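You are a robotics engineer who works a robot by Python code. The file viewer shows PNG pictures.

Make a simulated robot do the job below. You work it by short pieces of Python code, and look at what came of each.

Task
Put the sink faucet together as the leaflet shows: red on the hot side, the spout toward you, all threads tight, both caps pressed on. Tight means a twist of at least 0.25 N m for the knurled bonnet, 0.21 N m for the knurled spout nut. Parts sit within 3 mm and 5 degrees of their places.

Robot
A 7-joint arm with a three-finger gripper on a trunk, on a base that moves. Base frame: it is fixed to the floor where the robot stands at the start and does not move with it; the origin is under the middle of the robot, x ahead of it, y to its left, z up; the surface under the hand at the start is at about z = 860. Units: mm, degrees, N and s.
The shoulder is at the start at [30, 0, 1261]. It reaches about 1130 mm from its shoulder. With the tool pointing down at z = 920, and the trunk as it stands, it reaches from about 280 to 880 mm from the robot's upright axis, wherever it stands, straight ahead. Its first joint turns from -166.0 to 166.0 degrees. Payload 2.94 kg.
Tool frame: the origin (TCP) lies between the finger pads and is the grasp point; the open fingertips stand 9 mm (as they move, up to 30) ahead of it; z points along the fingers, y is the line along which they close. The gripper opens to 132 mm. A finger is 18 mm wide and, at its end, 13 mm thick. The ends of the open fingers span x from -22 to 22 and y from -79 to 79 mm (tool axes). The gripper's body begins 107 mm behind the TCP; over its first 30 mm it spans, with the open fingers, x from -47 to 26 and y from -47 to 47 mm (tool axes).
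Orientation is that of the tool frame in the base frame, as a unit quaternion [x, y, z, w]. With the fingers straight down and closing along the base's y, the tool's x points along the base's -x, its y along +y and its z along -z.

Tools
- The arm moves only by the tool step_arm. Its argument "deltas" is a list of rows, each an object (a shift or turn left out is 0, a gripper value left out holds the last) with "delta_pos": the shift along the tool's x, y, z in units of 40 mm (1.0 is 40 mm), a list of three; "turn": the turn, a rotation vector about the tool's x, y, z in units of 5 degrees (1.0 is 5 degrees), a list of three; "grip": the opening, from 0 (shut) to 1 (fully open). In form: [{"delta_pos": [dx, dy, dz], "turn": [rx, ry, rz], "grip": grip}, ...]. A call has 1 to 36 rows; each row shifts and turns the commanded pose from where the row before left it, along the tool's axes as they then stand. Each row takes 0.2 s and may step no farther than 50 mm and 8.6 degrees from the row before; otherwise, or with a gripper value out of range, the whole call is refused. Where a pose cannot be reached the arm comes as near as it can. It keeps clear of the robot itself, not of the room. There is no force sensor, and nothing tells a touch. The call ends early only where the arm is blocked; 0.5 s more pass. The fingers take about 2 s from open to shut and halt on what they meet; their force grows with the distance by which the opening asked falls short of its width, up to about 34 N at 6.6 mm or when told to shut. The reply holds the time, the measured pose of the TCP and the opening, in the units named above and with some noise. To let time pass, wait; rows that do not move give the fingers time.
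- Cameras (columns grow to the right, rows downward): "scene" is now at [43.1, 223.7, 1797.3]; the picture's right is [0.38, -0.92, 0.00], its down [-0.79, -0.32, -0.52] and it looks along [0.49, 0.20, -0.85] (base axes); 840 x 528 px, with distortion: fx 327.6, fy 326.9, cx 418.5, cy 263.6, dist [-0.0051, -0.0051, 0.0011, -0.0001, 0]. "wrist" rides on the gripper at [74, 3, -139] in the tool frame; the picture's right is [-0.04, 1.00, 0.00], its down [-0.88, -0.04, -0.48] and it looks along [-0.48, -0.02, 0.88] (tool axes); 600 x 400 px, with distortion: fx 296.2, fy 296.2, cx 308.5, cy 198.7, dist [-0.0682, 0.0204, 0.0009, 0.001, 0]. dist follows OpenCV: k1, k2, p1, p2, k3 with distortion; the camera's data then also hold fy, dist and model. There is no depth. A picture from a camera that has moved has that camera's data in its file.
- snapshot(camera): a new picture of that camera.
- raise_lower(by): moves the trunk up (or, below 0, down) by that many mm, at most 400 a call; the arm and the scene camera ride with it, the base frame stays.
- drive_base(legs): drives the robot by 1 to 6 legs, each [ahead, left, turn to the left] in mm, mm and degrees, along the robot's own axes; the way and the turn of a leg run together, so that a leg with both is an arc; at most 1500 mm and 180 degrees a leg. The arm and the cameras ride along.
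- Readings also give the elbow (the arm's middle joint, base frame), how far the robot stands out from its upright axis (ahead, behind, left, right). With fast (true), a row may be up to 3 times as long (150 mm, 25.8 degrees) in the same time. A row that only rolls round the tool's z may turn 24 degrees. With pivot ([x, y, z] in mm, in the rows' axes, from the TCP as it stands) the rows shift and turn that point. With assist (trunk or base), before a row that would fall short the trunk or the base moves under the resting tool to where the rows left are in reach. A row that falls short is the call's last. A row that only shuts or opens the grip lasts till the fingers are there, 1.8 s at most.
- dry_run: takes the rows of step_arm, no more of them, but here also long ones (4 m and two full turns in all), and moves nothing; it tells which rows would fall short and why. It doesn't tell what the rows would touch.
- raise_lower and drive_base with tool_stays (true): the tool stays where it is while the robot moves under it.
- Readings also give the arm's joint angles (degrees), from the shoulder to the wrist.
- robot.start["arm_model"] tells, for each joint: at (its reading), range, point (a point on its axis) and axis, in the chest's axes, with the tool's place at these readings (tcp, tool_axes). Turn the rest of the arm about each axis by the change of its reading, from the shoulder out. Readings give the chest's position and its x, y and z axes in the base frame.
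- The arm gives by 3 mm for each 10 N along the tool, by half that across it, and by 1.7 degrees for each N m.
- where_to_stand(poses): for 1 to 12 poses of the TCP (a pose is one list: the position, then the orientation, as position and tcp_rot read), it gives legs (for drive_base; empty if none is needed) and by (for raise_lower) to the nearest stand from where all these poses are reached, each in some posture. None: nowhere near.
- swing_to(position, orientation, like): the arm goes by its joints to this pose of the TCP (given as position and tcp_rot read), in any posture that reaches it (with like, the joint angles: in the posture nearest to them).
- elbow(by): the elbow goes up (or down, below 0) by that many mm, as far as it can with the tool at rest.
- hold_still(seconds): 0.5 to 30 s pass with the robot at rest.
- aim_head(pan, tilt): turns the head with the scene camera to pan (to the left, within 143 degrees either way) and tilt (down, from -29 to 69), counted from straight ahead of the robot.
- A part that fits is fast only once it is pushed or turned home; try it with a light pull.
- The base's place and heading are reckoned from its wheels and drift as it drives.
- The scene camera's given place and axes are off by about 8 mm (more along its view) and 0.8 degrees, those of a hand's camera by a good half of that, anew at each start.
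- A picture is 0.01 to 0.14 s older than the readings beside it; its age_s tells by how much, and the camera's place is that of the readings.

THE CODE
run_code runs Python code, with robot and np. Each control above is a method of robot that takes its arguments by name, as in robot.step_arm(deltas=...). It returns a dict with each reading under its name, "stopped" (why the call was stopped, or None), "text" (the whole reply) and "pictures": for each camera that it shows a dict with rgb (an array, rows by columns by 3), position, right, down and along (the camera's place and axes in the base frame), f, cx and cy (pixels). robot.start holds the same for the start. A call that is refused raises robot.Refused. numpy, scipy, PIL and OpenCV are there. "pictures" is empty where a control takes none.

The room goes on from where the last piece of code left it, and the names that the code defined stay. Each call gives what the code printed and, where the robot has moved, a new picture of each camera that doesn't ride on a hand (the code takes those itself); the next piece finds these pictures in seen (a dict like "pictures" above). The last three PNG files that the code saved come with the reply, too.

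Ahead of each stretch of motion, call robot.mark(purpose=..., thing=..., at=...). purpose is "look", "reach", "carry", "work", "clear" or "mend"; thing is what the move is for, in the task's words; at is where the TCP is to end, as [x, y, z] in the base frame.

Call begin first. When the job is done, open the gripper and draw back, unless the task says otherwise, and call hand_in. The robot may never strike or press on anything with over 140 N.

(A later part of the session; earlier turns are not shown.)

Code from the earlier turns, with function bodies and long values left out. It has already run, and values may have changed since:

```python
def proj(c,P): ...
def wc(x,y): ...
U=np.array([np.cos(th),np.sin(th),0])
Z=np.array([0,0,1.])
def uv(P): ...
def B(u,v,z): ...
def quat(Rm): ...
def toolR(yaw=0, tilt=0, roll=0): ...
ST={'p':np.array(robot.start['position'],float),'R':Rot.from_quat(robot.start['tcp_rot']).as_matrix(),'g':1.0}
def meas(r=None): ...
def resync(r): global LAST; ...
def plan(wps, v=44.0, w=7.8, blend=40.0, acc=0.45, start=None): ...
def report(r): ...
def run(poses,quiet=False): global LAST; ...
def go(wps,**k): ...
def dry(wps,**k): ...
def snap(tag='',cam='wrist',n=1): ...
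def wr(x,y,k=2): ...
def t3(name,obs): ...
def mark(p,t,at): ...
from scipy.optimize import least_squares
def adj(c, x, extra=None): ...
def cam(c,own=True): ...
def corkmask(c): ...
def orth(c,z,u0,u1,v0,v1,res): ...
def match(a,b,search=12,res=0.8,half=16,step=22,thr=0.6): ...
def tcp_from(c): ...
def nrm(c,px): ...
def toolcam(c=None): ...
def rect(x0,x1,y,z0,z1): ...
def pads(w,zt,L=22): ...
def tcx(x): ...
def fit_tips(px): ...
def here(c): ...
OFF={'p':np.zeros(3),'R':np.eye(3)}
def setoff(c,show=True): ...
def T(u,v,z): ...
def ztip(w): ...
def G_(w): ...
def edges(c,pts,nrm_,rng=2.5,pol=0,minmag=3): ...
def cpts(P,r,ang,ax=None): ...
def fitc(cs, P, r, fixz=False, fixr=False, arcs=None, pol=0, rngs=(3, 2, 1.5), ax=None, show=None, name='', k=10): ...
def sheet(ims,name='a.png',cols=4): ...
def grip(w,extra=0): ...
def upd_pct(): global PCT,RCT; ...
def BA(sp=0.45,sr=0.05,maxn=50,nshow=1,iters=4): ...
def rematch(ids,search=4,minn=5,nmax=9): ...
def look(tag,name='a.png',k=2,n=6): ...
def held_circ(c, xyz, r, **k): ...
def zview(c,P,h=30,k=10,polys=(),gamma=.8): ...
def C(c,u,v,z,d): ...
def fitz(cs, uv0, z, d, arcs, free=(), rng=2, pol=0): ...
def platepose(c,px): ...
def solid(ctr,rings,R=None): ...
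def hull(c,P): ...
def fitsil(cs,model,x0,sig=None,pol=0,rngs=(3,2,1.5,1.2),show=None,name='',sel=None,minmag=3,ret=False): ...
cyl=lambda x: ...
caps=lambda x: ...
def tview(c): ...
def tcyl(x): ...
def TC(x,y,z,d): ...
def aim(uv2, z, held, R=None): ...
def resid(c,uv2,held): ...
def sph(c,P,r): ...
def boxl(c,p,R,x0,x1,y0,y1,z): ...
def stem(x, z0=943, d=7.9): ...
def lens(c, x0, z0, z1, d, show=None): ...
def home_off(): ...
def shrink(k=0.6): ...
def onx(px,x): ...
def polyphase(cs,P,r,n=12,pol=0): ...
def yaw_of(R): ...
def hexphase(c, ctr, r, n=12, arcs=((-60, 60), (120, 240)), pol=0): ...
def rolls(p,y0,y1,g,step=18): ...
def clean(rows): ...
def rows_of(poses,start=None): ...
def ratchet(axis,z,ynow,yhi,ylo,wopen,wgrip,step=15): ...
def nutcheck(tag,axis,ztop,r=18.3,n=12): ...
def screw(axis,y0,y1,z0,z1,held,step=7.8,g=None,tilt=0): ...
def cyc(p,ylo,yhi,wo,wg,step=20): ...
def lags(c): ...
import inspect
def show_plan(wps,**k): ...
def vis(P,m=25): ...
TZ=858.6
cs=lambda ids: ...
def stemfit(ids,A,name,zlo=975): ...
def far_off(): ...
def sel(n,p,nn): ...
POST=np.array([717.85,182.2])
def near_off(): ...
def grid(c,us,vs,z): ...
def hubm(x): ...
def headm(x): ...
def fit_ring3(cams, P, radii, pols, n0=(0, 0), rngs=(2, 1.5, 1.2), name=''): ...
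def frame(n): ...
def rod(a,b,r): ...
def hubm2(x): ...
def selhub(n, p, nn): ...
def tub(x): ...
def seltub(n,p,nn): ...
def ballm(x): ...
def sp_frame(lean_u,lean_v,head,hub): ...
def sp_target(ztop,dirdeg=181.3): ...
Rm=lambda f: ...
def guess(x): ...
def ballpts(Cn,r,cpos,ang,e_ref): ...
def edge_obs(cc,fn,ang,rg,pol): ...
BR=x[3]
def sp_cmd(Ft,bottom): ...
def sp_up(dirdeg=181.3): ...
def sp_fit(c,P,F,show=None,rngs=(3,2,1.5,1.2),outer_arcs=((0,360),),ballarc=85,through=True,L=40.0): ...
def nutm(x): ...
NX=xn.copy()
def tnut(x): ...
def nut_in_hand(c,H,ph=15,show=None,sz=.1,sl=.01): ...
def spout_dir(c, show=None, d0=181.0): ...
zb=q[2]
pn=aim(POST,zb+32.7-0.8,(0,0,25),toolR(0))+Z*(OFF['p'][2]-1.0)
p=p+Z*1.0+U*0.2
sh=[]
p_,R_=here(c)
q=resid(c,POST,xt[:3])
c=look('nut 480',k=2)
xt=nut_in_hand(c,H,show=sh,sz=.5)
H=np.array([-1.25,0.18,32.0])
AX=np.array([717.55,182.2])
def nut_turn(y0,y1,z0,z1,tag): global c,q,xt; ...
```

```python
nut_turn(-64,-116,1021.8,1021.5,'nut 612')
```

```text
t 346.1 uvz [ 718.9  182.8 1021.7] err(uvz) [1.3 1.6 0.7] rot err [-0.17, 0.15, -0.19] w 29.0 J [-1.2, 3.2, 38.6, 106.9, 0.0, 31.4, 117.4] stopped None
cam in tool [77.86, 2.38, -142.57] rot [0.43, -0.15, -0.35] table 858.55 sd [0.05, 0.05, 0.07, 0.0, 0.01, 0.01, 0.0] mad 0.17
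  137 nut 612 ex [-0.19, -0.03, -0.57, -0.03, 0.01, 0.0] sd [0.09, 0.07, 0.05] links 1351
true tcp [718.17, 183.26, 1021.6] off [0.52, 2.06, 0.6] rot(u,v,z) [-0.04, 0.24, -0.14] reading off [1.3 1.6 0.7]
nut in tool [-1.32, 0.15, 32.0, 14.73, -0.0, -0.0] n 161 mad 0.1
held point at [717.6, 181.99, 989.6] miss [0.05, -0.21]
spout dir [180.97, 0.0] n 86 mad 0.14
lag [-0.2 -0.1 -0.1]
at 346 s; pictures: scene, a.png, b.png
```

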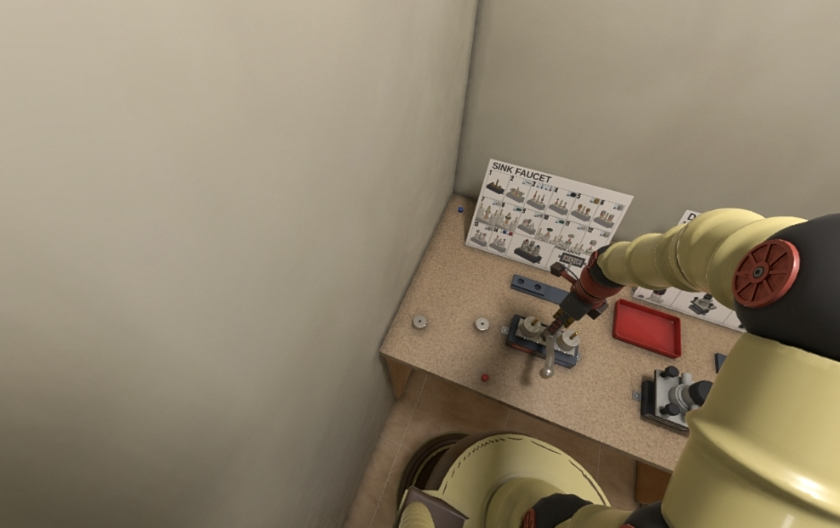

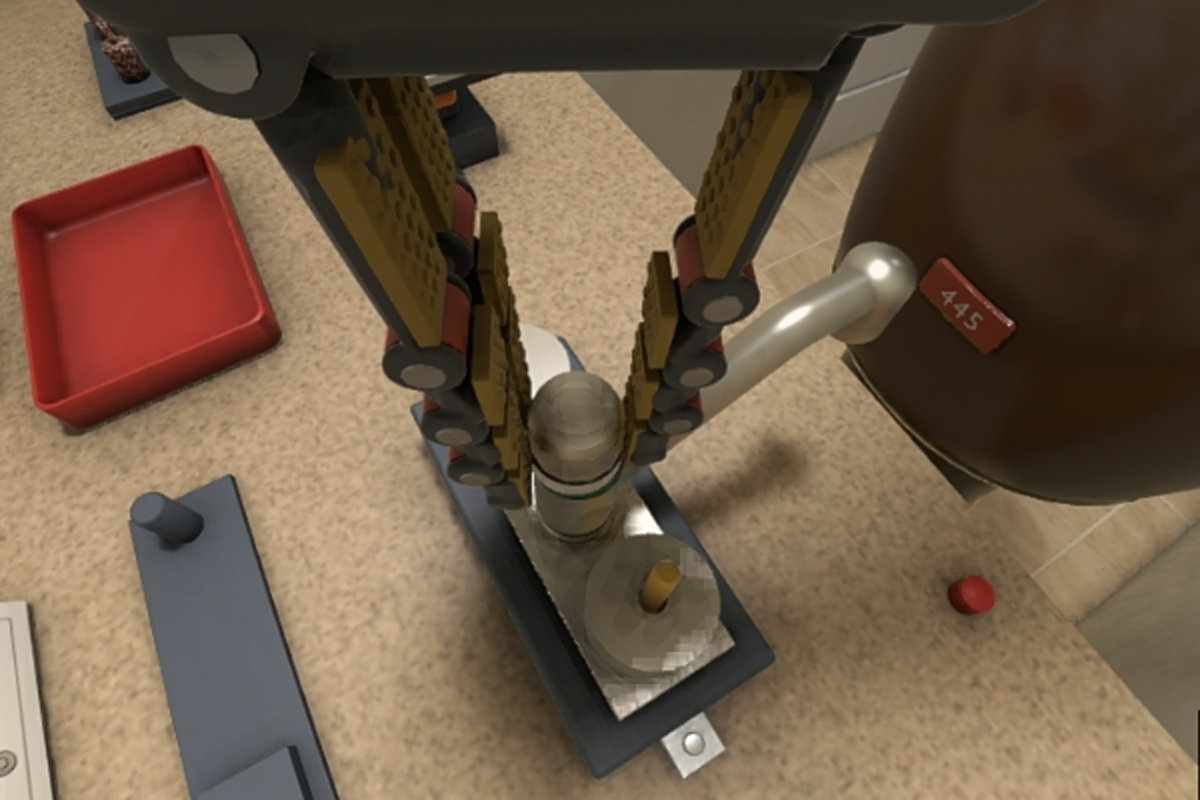

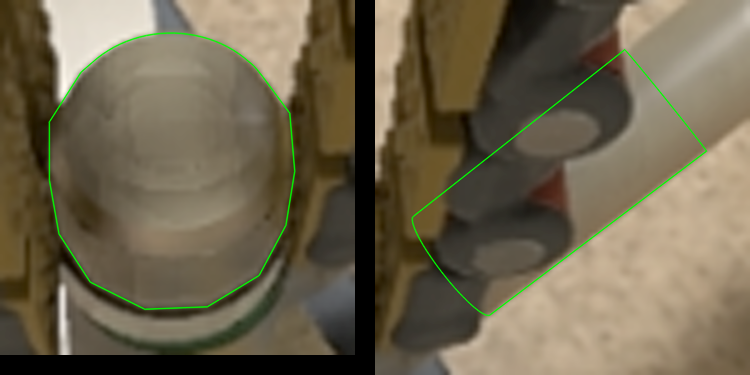

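```python
nut_turn(-116,-164,1021.5,1021.3,'nut 660')
```

```text
t 348.2 uvz [ 719.3  182.2 1022. ] err(uvz) [0.8 1.7 1.2] rot err [-0.2, 0.16, -0.67] w 29.0 J [-1.2, 3.3, 38.5, 106.9, -0.1, 31.3, 166.1] stopped None
cam in tool [77.85, 2.38, -142.56] rot [0.43, -0.15, -0.35] table 858.55 sd [0.05, 0.05, 0.07, 0.0, 0.01, 0.01, 0.0] mad 0.17
  138 nut 660 ex [-0.29, 0.0, 0.03, 0.02, -0.08, 0.02] sd [0.1, 0.08, 0.05] links 3050
true tcp [718.86, 182.58, 1021.45] off [0.44, 2.07, 0.65] rot(u,v,z) [-0.09, 0.14, -0.67] reading off [0.8 1.7 1.2]
nut in tool [1.61, -0.06, 26.98, 8.76, -0.0, -0.0] n 164 mad 0.29
held point at [720.33, 183.02, 994.47] miss [2.78, 0.82]
spout dir [180.86, 0.0] n 74 mad 0.1
lag [-0.7 -0.7 -0.7]
at 348 s; pictures: scene, a.png, b.png
```

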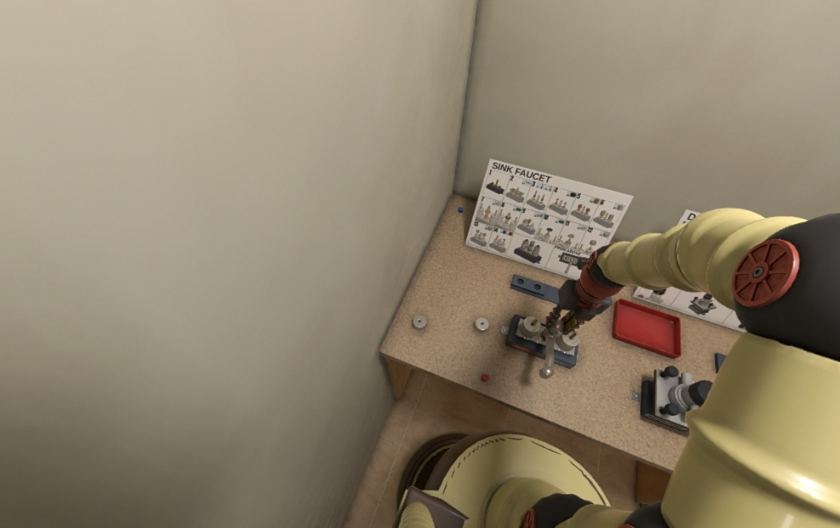

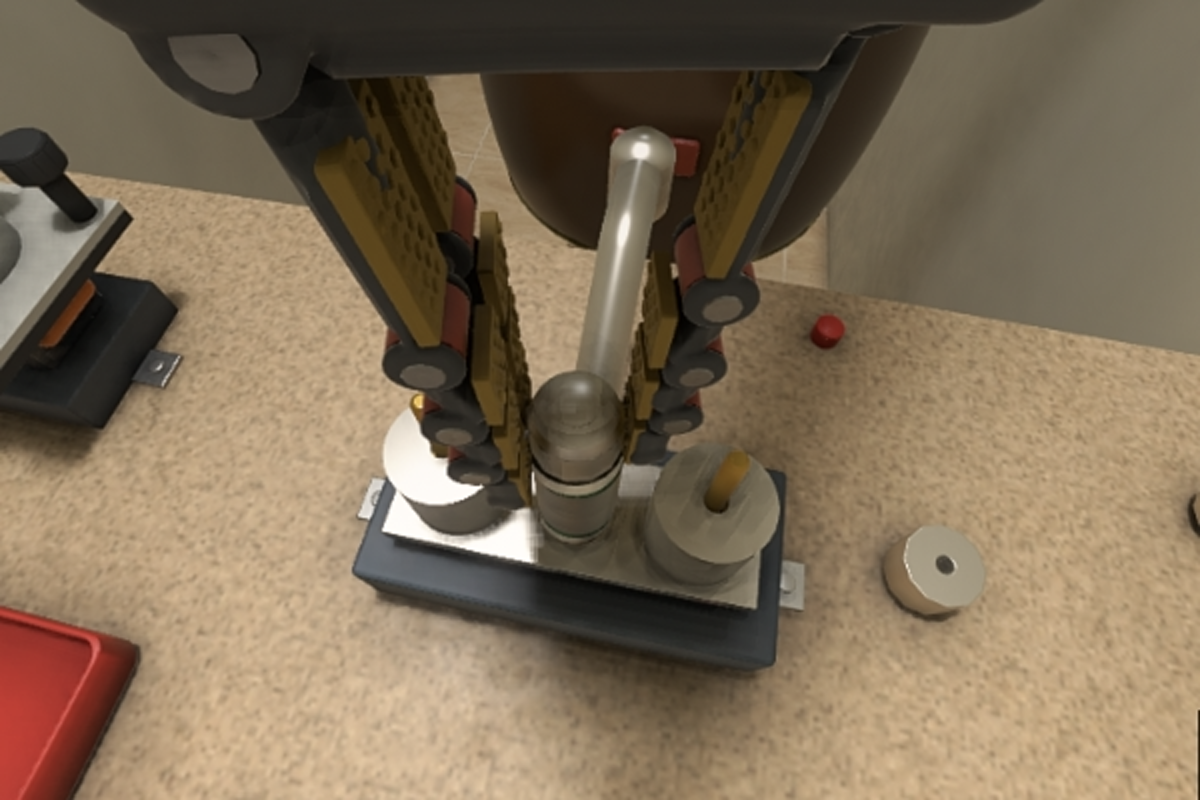

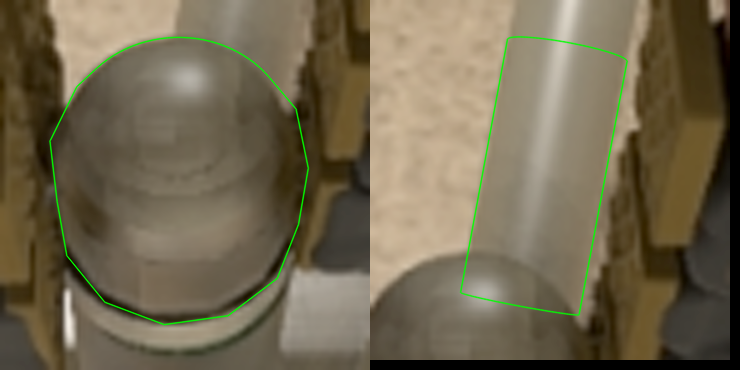

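```python
near_off(); OFF['p']=B(0.6,2.3,0.5)-B(0,0,0)
p=aim(AX,1021.7,(0,0,32),toolR(0))
run([(ST['p'],toolR(-164),G_(37))]+[(p,toolR(-160),G_(37))]+rolls(p,-160,166,37,22)+[(p,toolR(166),G_(21))])
c=look('nut regrip2',name=None); sh=[]
p_,R_=here(c); H=R_.T@(B(717.6,182.15,989.45)-p_); print(H)
xt=nut_in_hand(c,H,sz=.02,show=sh); q=resid(c,POST,xt[:3]); print(lags(c)); sheet(sh,'b.png')
```

```text
t 353.9 uvz [ 719.6  182.6 1022.8] err(uvz) [2.6 2.6 1.6] rot err [-0.08, -0.24, -0.21] w 29.0 J [-1.2, 3.2, 38.3, 107.3, -0.5, 30.9, -164.0] stopped None
cam in tool [77.85, 2.38, -142.56] rot [0.43, -0.15, -0.35] table 858.55 sd [0.05, 0.05, 0.07, 0.0, 0.01, 0.01, 0.0] mad 0.17
  139 nut regrip2 ex [-0.19, -0.12, -0.14, -0.05, -0.08, -0.04] sd [0.09, 0.09, 0.05] links 3365
true tcp [719.24, 182.02, 1022.39] off [2.28, 2.02, 1.19] rot(u,v,z) [-0.28, -0.16, -0.31] reading off [2.6 2.6 1.6]
[-1.8  0.1 32.9]
nut in tool [-1.81, 0.22, 32.93, 15.09, -0.0, -0.0] n 163 mad 0.12
held point at [717.52, 182.09, 989.45] miss [-0.33, -0.11]
(np.float64(-0.21), np.float64(-0.34), np.float64(-0.31))
at 354 s; pictures: scene, b.png
```

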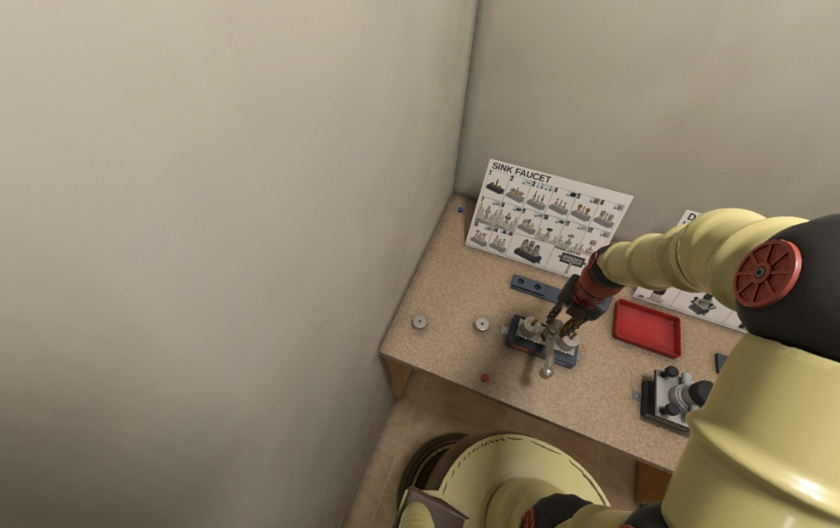

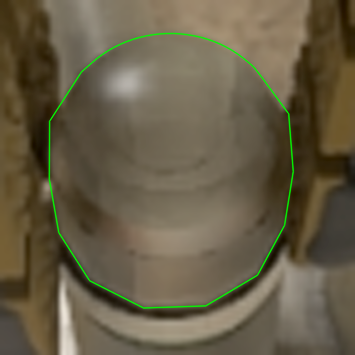

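```python
H=np.array([-1.8,0.22,32.93])
src=inspect.getsource(nut_turn).replace("sz=.5","sz=.03"); exec(src,globals())
nut_turn(166,90,1022.4,1022.0,'nut 736')
```

```text
t 356.6 uvz [ 718.7  180.6 1023.4] err(uvz) [1.2 2.4 1.9] rot err [-0.2, 0.11, -0.21] w 29.0 J [-1.0, 3.3, 38.3, 107.2, -0.3, 31.3, -88.5] stopped None
cam in tool [77.85, 2.39, -142.55] rot [0.43, -0.15, -0.35] table 858.55 sd [0.05, 0.05, 0.07, 0.0, 0.01, 0.01, 0.0] mad 0.17
  140 nut 736 ex [-0.09, -0.04, -0.13, -0.02, -0.11, 0.09] sd [0.11, 0.1, 0.06] links 1000
true tcp [717.83, 180.58, 1022.12] off [0.35, 2.39, 0.62] rot(u,v,z) [-0.24, 0.16, -0.06] reading off [1.2 2.4 1.9]
nut in tool [-1.79, 0.23, 32.93, 15.27, 0.0, 0.0] n 147 mad 0.11
held point at [717.51, 182.24, 989.18] miss [-0.04, 0.04]
spout dir [180.74, 0.01] n 106 mad 0.23
lag [-0.2 -0.1 -0.1]
at 357 s; pictures: scene, a.png, b.png
```

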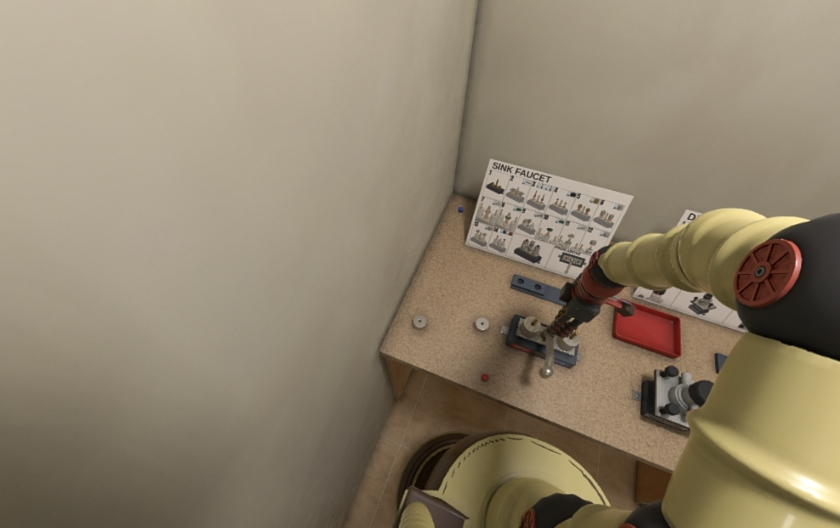

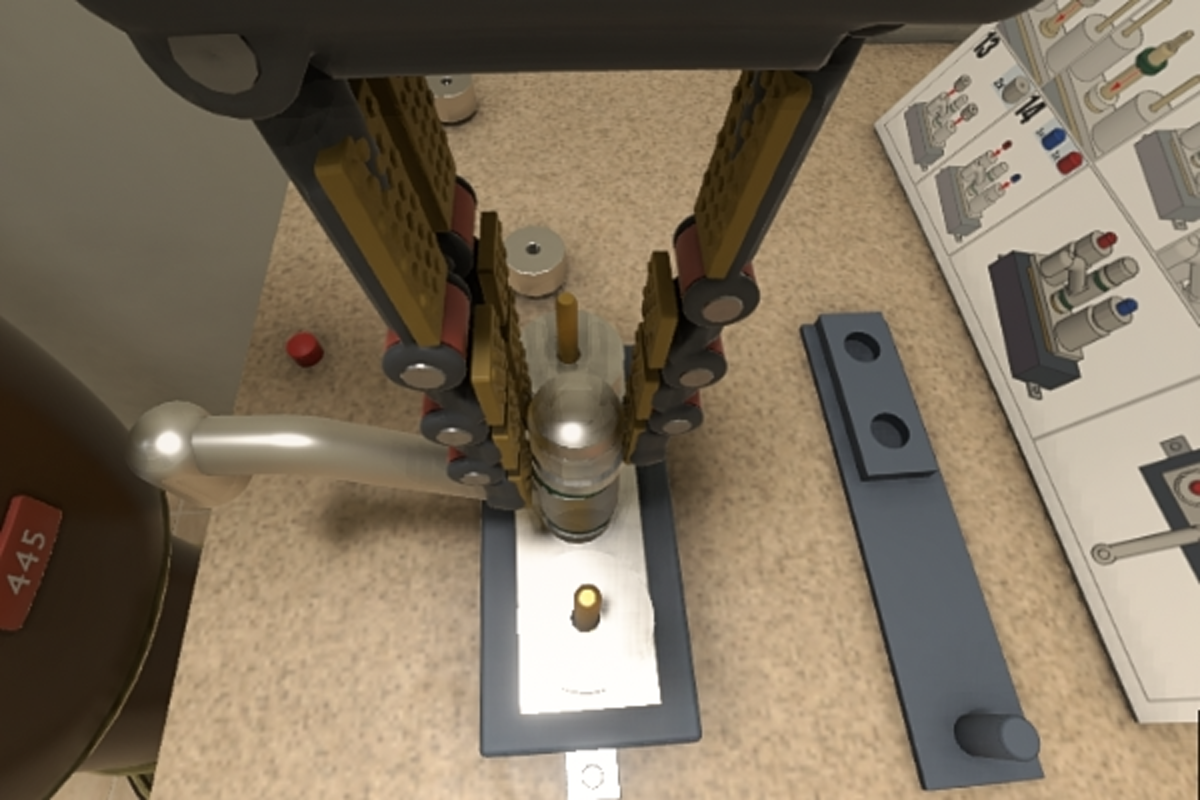

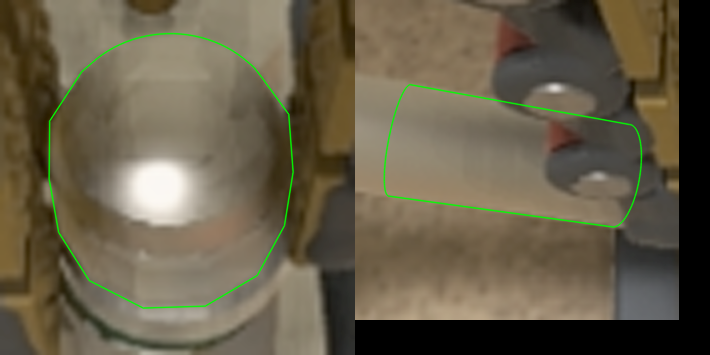

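```python
nut_turn(90,14,1022.0,1021.7,'nut 812')
```

```text
t 359.2 uvz [ 715.9  181.5 1023.2] err(uvz) [0.3 2.2 2. ] rot err [-0.3, 0.12, -0.16] w 29.0 J [-1.1, 3.2, 38.3, 107.4, -0.1, 31.2, -12.5] stopped None
cam in tool [77.85, 2.39, -142.54] rot [0.43, -0.15, -0.35] table 858.55 sd [0.05, 0.05, 0.07, 0.0, 0.01, 0.01, 0.0] mad 0.17
  141 nut 812 ex [-0.01, -0.13, -0.16, 0.04, -0.02, 0.0] sd [0.08, 0.08, 0.05] links 3428
true tcp [716.05, 181.73, 1022.0] off [0.48, 2.38, 0.8] rot(u,v,z) [-0.13, 0.23, -0.19] reading off [0.3 2.2 2. ]
nut in tool [-1.72, 0.22, 32.93, 15.03, 0.0, -0.0] n 160 mad 0.14
held point at [717.54, 182.28, 989.06] miss [-0.01, 0.08]
spout dir [178.4, 0.05] n 109 mad 0.23
lag [-0.2 -0.2 -0.2]
at 359 s; pictures: scene, a.png, b.png
```

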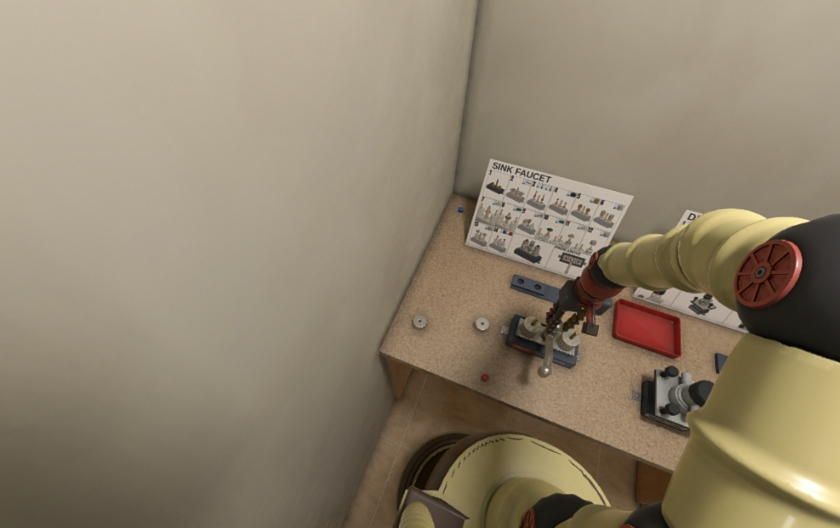

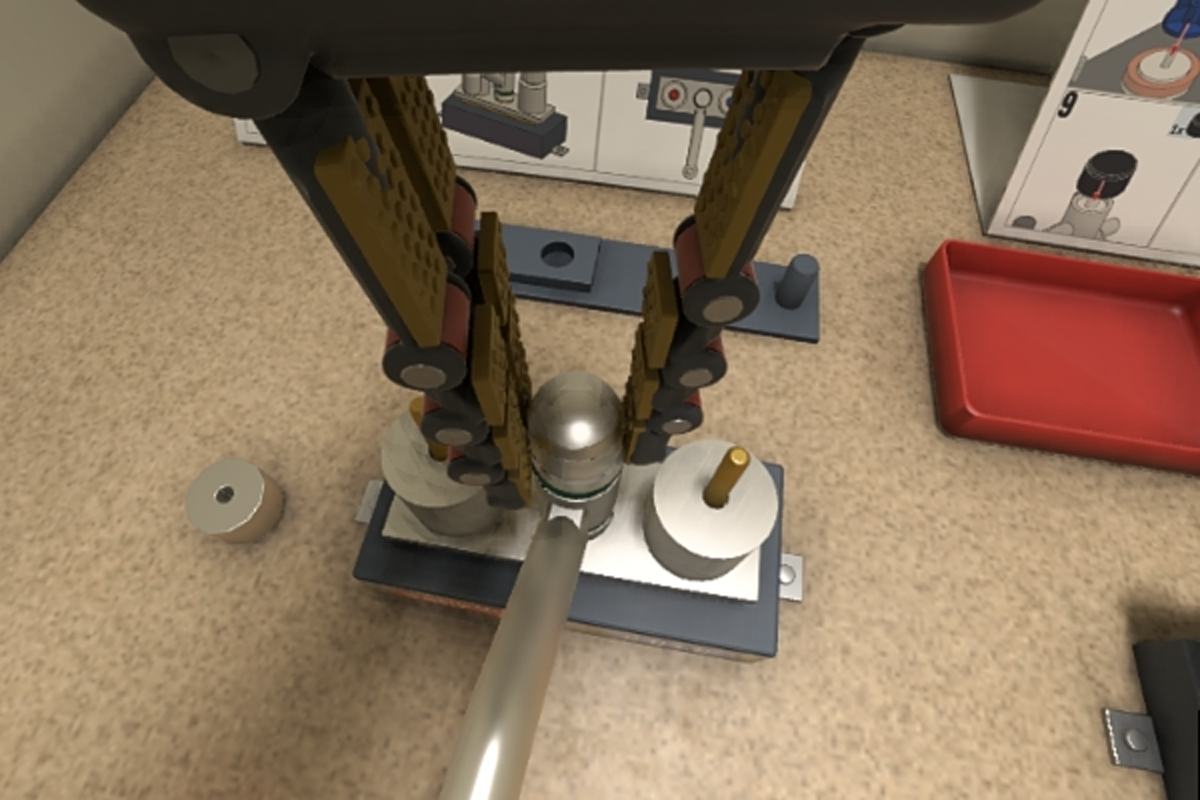

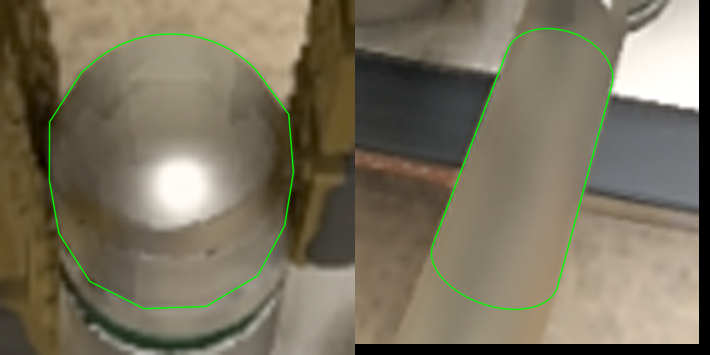

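```python
src=inspect.getsource(nut_turn) if False else src
SD=[178.4]
src=src.replace("try: spout_dir(c,sh)","try: SD.append(spout_dir(c,sh,SD[-1])[0])"); exec(src,globals())
nut_turn(14,-10,1021.7,1021.6,'nut 836')
```

```text
t 360.6 uvz [ 716.   181.8 1022.7] err(uvz) [0.6 1.7 1.6] rot err [-0.04, 0.23, -0.38] w 29.0 J [-1.1, 3.2, 38.3, 107.4, 0.2, 31.2, 11.3] stopped None
cam in tool [77.85, 2.39, -142.54] rot [0.43, -0.15, -0.36] table 858.55 sd [0.05, 0.05, 0.07, 0.0, 0.01, 0.01, 0.0] mad 0.17
  142 nut 836 ex [0.04, -0.04, -0.73, -0.02, -0.0, 0.13] sd [0.08, 0.08, 0.05] links 3311
true tcp [716.0, 182.36, 1021.84] off [0.54, 2.26, 0.74] rot(u,v,z) [0.01, 0.26, -0.22] reading off [0.6 1.7 1.6]
nut in tool [-1.69, 0.25, 32.93, 15.05, 0.0, 0.0] n 150 mad 0.14
held point at [717.56, 182.31, 988.9] miss [0.01, 0.11]
spout dir [177.57, 0.03] n 110 mad 0.17
lag [-0.4 -0.3 -0.2]
at 361 s; pictures: scene, a.png, b.png
```

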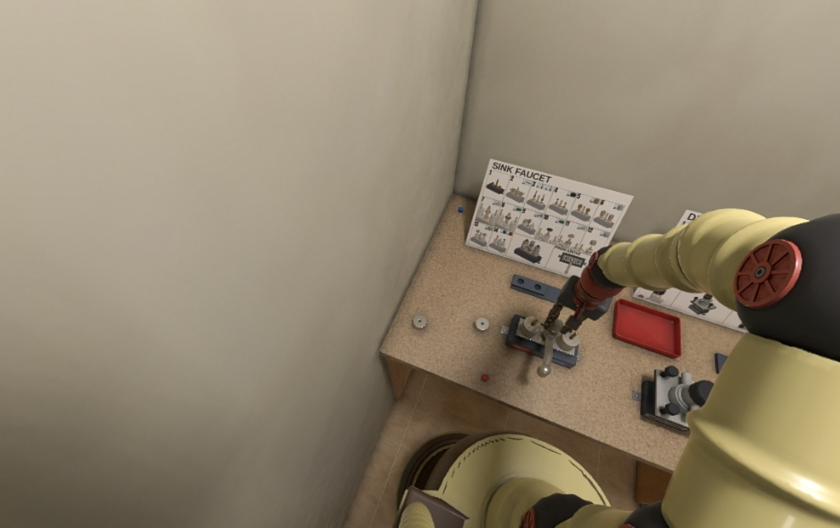

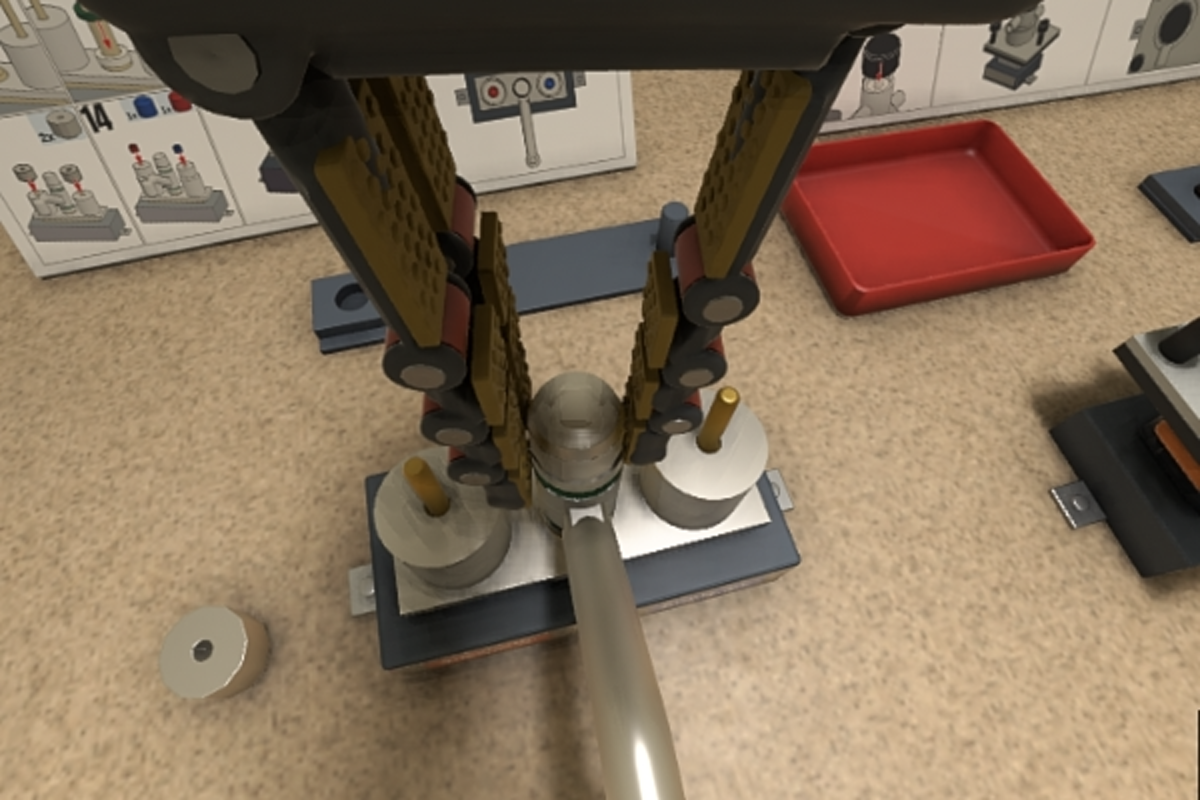

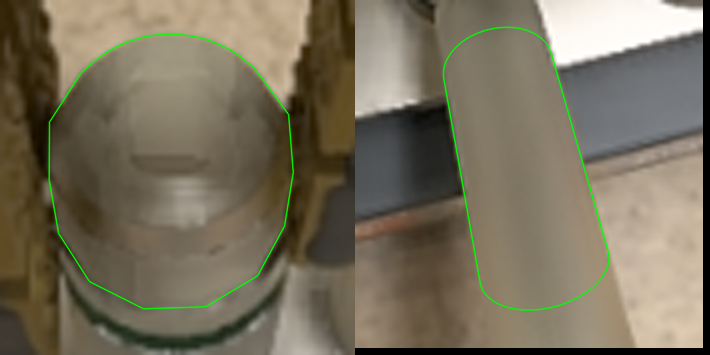

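```python
near_off(); OFF['p']=B(0.5,2.7,0.3)-B(0,0,0)
DIR=184.0; e1=np.array([np.cos(np.radians(DIR)),np.sin(np.radians(DIR))]); TP=POST+85*e1; R=toolR(DIR-180)
mark('mend','spout, dragged round by the nut',B(*TP,1010))
grip(40)
wps=[(T(*(POST+35*e1),1021),toolR(0),G_(48)),(aim(TP,1010,(0,0.2,15),R),R,G_(48),20)]
go(wps,v=22,blend=10)
c=look('at tube',k=2); sh=[]
def head_pos(c,d0,show=None,z0=1000):
    cc=cam(c); x=B(POST[0]+125*np.cos(np.radians(d0)),POST[1]+125*np.sin(np.radians(d0)),z0); e=x-B(*POST,z0-60); 
    for rg in (8,5,3,2,1.5):
        a,ed,nn=edge_obs(cc,lambda a:ballpts(x,BR,cc['position'],a,e),np.radians(np.arange(-95,96,3.)),rg,0)
        x=least_squares(lambda x:np.r_[((proj(cc,ballpts(x,BR,cc['position'],a,e))-ed)*nn).sum(1),(np.linalg.norm(x-B(*POST,955))-np.hypot(125,47))*2],x,loss='cauchy',f_scale=.3).x
    q=uv(x); d=q[:2]-POST; print('head',np.round(q,2),'dir',round(np.degrees(np.arctan2(d[1],d[0]))%360,2),'radius',np.hypot(*d).round(2))
    if show is not None: show.append(zview(cc,x,45,4,[proj(cc,ballpts(x,BR,cc['position'],np.linspace(0,6.3,60),e))]))
    return q
head_pos(c,177.6,sh); spout_dir(c,sh,177.6); sheet(sh,'b.png')
```

```text
t 361.5 uvz [ 719.2  182.7 1023.2] err(uvz) [3.8 2.6 2.1] rot err [-0.25, 0.07, -0.14] w 40.2 J [-1.3, 3.1, 38.2, 107.3, -0.3, 31.3, 11.9] stopped None
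t 363.1 uvz [ 634.9  177.5 1011.4] err(uvz) [2.3 4.1 1.7] rot err [0.04, -0.11, -0.32] w 47.9 J [-0.5, -5.6, 41.4, 118.6, 0.0, 25.3, -3.2] stopped None
cam in tool [77.85, 2.39, -142.54] rot [0.43, -0.15, -0.35] table 858.55 sd [0.05, 0.05, 0.07, 0.0, 0.01, 0.01, 0.0] mad 0.17
  143 at tube ex [0.07, -0.13, 0.02, -0.05, 0.04, -0.07] sd [0.08, 0.08, 0.05] links 3893
true tcp [635.11, 177.15, 1011.45] off [2.53, 3.74, 1.75] rot(u,v,z) [-0.08, 0.03, -0.32] reading off [2.3 4.1 1.7]
head [595.4 191.  983.1] dir 175.9 radius 122.81
spout dir [177.54, 0.01] n 35 mad 0.15
at 363 s; pictures: scene, a.png, b.png
```

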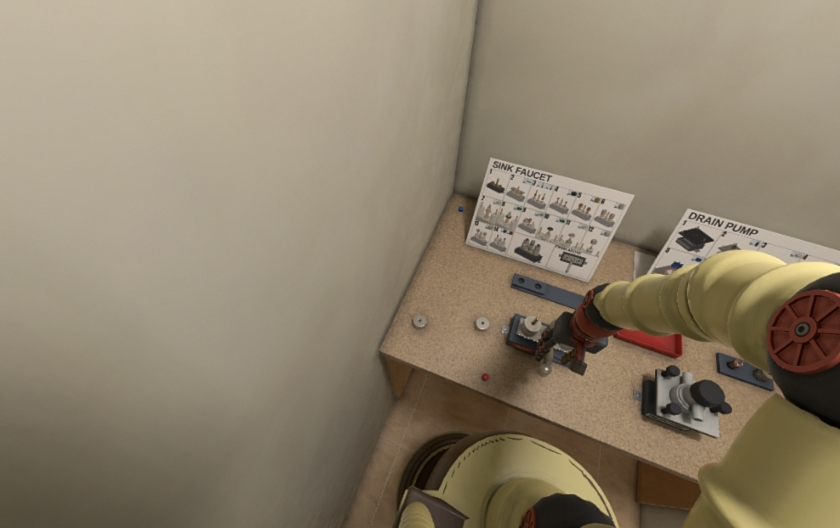

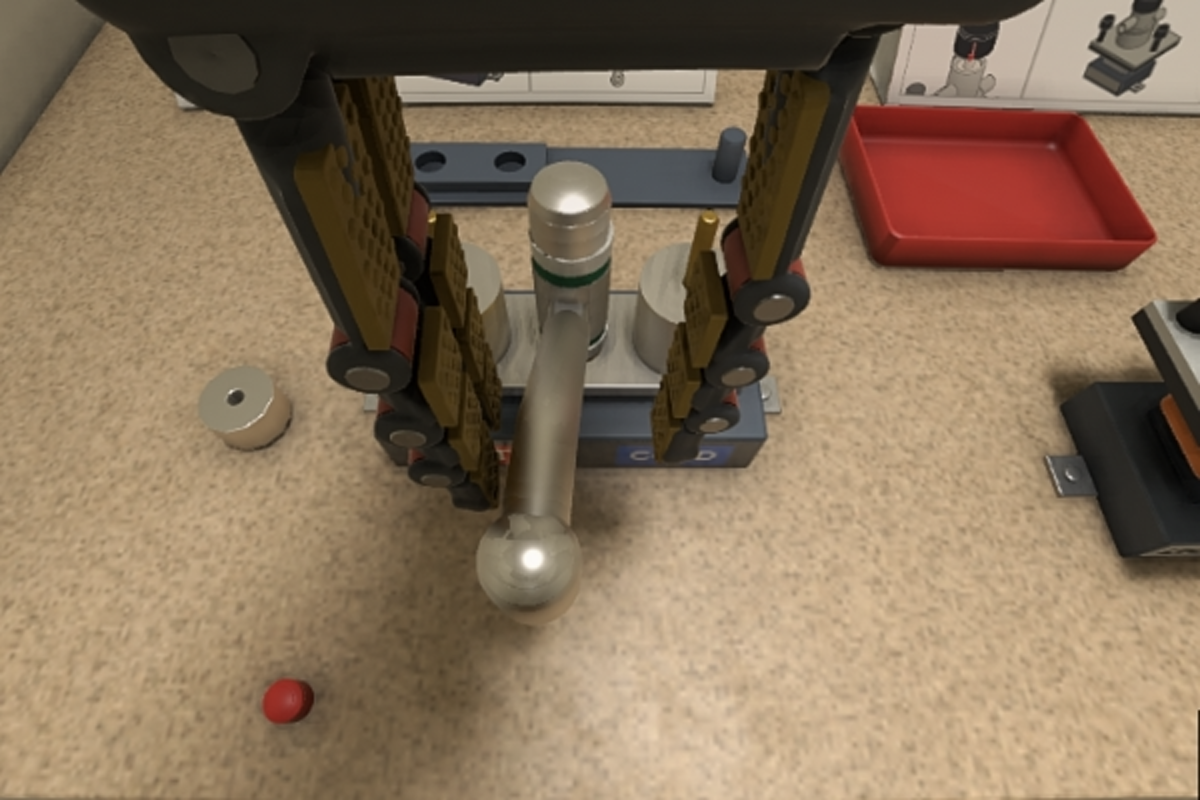

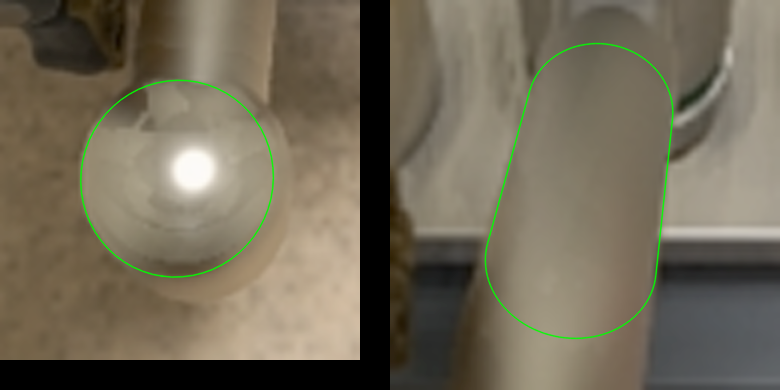

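```python
run([(ST['p'],ST['R'],G_(30)),(ST['p'],ST['R'],G_(16.5))])
c=look('tube centred',k=2); sh=[]
spout_dir(c,sh,183); head_pos(c,183,sh); sheet(sh,'b.png')
```

```text
t 364.4 uvz [ 634.4  177.2 1011.7] err(uvz) [1.8 3.8 2. ] rot err [-0.29, 0.15, -0.06] w 18.9 J [-0.5, -5.6, 41.3, 118.6, -0.2, 25.6, -3.0] stopped None
cam in tool [77.85, 2.4, -142.54] rot [0.43, -0.15, -0.35] table 858.55 sd [0.05, 0.05, 0.07, 0.0, 0.01, 0.01, 0.0] mad 0.17
  144 tube centred ex [0.36, 0.09, -0.01, 0.01, -0.08, -0.11] sd [0.08, 0.08, 0.05] links 4110
true tcp [634.66, 176.9, 1011.68] off [2.08, 3.48, 1.98] rot(u,v,z) [-0.19, 0.19, -0.2] reading off [1.8 3.8 2. ]
spout dir [183.69, 0.0] n 34 mad 0.16
head [593.1 174.7 977.9] dir 183.43 radius 124.96
at 364 s; pictures: scene, a.png, b.png
```

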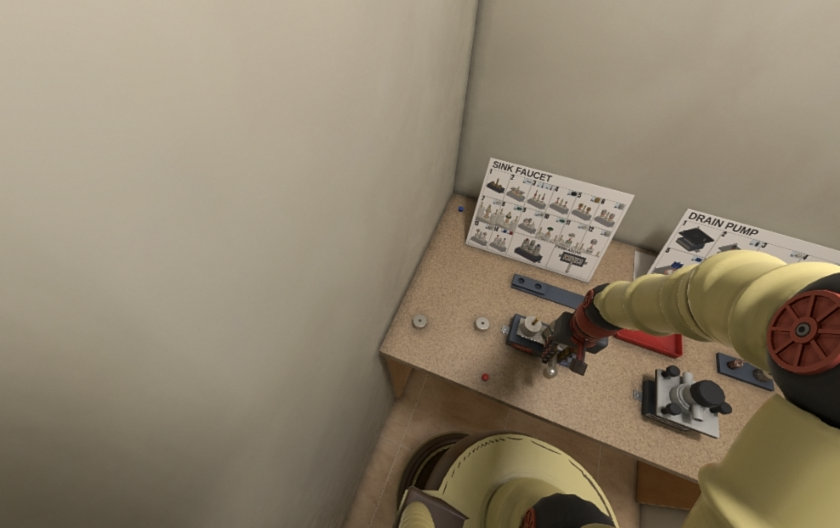

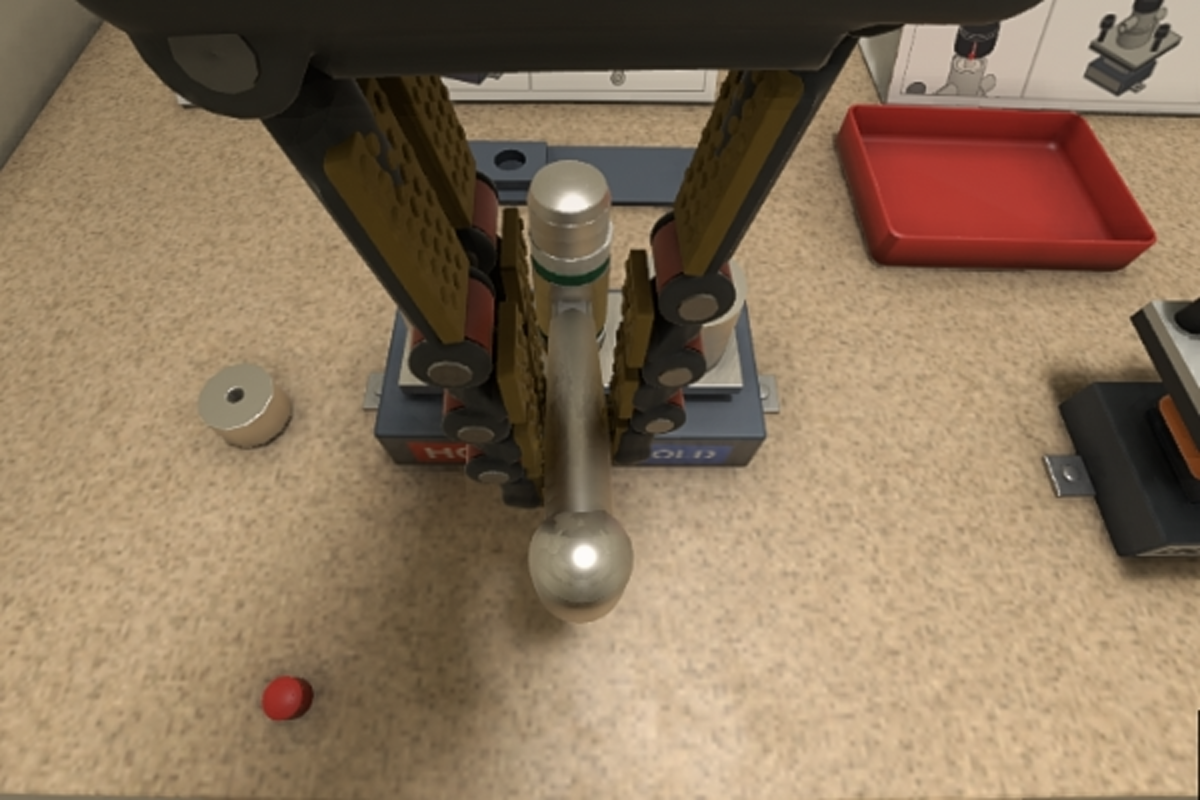

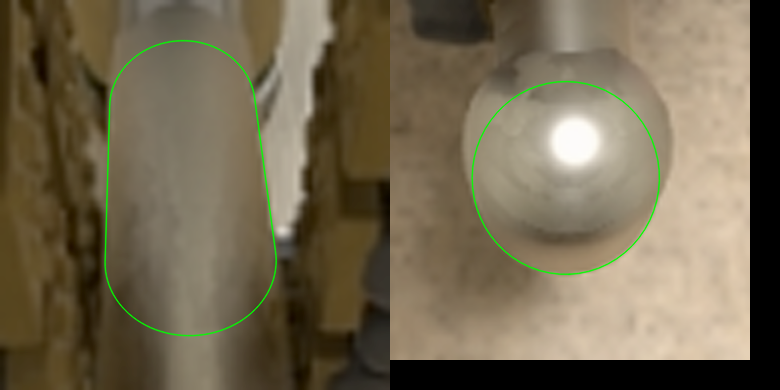

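```python
near_off(); OFF['p']=B(1.0,2.4,0.7)-B(0,0,0)
mark('reach','knurled spout nut',B(*AX,1021.7))
grip(43)
p=aim(AX,1021.7,(0,0,32),toolR(0))
ps=plan([(T(*(POST+45*e1),1021.7),toolR(3),None),(p,toolR(8),None,18)],v=24,blend=10)
run(ps+rolls(p,8,50,43,21)); 
c=look('nut regrip3 open',name=None); sh=[]
xx=fitsil([cam(c)],lambda x:nutm(np.r_[x[:2],NX[2:4],x[2],NX[5:]])+Z*(988.9-TZ),[*AX,5],sig=[1,1,30],show=sh,name='nut'); sheet(sh,'b.png')
resid(c,AX,(0,0.2,32));
```

```text
t 365.4 uvz [ 634.5  177.3 1011.7] err(uvz) [2.  3.9 2. ] rot err [0.0, 0.0, -0.32] w 42.8 J [-0.5, -5.7, 41.4, 118.8, 0.0, 25.3, -3.0] stopped None
t 367.8 uvz [ 719.4  182.1 1024.8] err(uvz) [2.9 2.2 3.8] rot err [-0.16, 0.01, -0.37] w 42.8 J [-1.1, 2.8, 37.9, 107.2, -0.2, 32.0, -48.2] stopped None
cam in tool [77.84, 2.4, -142.54] rot [0.43, -0.15, -0.35] table 858.55 sd [0.05, 0.05, 0.07, 0.0, 0.01, 0.01, 0.0] mad 0.17
  145 nut regrip3 open ex [-0.36, 0.24, -0.56, -0.05, -0.03, -0.06] sd [0.1, 0.08, 0.06] links 2152
true tcp [719.37, 182.18, 1024.03] off [2.8, 2.29, 3.03] rot(u,v,z) [-0.21, 0.13, -0.42] reading off [2.9 2.2 3.8]
nut [717.51, 182.38, 6.89] n 134 mad 0.16
held point at [719.14, 182.2, 992.03] miss [1.59, -0.0]
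at 368 s; pictures: scene, b.png
```

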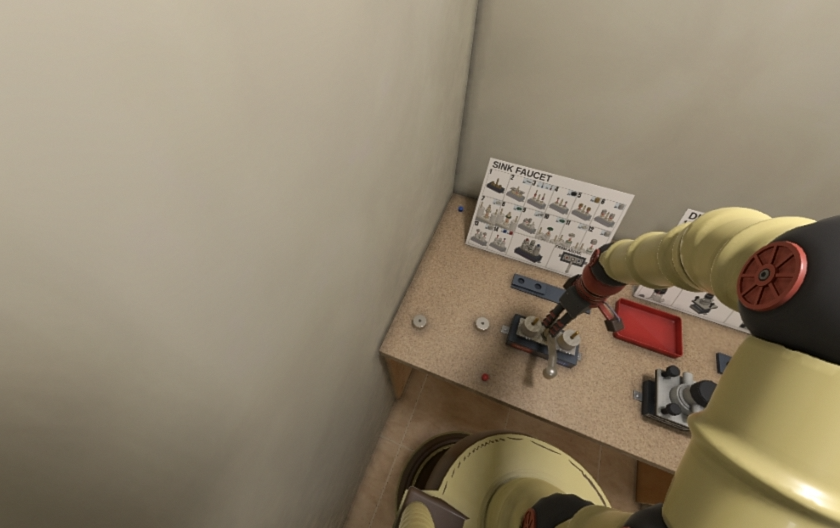

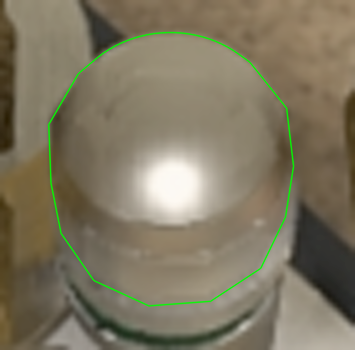

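```python
mark('work','knurled spout nut',B(*AX,1021.5))
shrink(0.85); pp=aim(AX,1021.6,(0,0.2,32),toolR(51))
run([(pp,toolR(51),G_(35)),(pp,toolR(51),G_(21))])
c=look('nut regrip3',name=None); sh=[]
p_,R_=here(c); H=R_.T@(B(717.55,182.25,988.9)-p_); print(H)
xt=nut_in_hand(c,H,sz=.02,show=sh); H=xt[:3]
src=src.replace("near_off(); OFF['p']=B(0.3,2.3,0.5)-B(0,0,0)","OFF['p']=.7*OFF['p']+.3*(B(0.8,2.3,0.7)-B(0,0,0))"); exec(src,globals())
SD=[183.6]; z_=p_[2]
nut_turn(51,5,z_,z_-.2,'nut 882')
```

```text
t 369.3 uvz [ 717.9  182.  1022. ] err(uvz) [2.6 2.2 2.9] rot err [0.09, 0.08, -0.57] w 28.6 J [-1.0, 2.7, 38.2, 107.5, 0.3, 31.4, -49.7] stopped None
cam in tool [77.84, 2.4, -142.53] rot [0.43, -0.15, -0.35] table 858.55 sd [0.05, 0.05, 0.07, 0.0, 0.01, 0.01, 0.0] mad 0.17
  146 nut regrip3 ex [0.18, 0.26, 0.67, 0.0, -0.09, 0.05] sd [0.09, 0.08, 0.05] links 2339
true tcp [717.98, 182.47, 1022.32] off [2.67, 2.63, 3.24] rot(u,v,z) [0.03, -0.07, -0.44] reading off [2.6 2.2 2.9]
[ 0.5  0.2 33.4]
nut in tool [0.4, 0.3, 33.42, 15.25, 0.0, -0.0] n 143 mad 0.17
t 371.2 uvz [ 718.1  181.7 1021.9] err(uvz) [2.3 2.3 2.3] rot err [-0.04, 0.11, -0.45] w 28.6 J [-1.0, 2.8, 38.1, 107.4, 0.1, 31.5, -3.6] stopped None
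cam in tool [77.84, 2.41, -142.53] rot [0.43, -0.15, -0.35] table 858.55 sd [0.04, 0.04, 0.07, 0.0, 0.01, 0.01, 0.0] mad 0.17
  147 nut 882 ex [-1.05, -0.26, 0.48, 0.01, -0.11, 0.05] sd [0.08, 0.08, 0.05] links 4288
true tcp [718.15, 182.03, 1021.99] off [2.32, 2.65, 2.35] rot(u,v,z) [-0.03, -0.02, -0.37] reading off [2.3 2.3 2.3]
nut in tool [0.46, 0.33, 33.42, 18.13, -0.0, 0.0] n 153 mad 0.16
held point at [717.67, 182.3, 988.58] miss [0.12, 0.1]
spout dir [182.3, 5.6] n 114 mad 0.19
lag [-0.5 -0.4 -0.4]
at 371 s; pictures: scene, a.png, b.png
```

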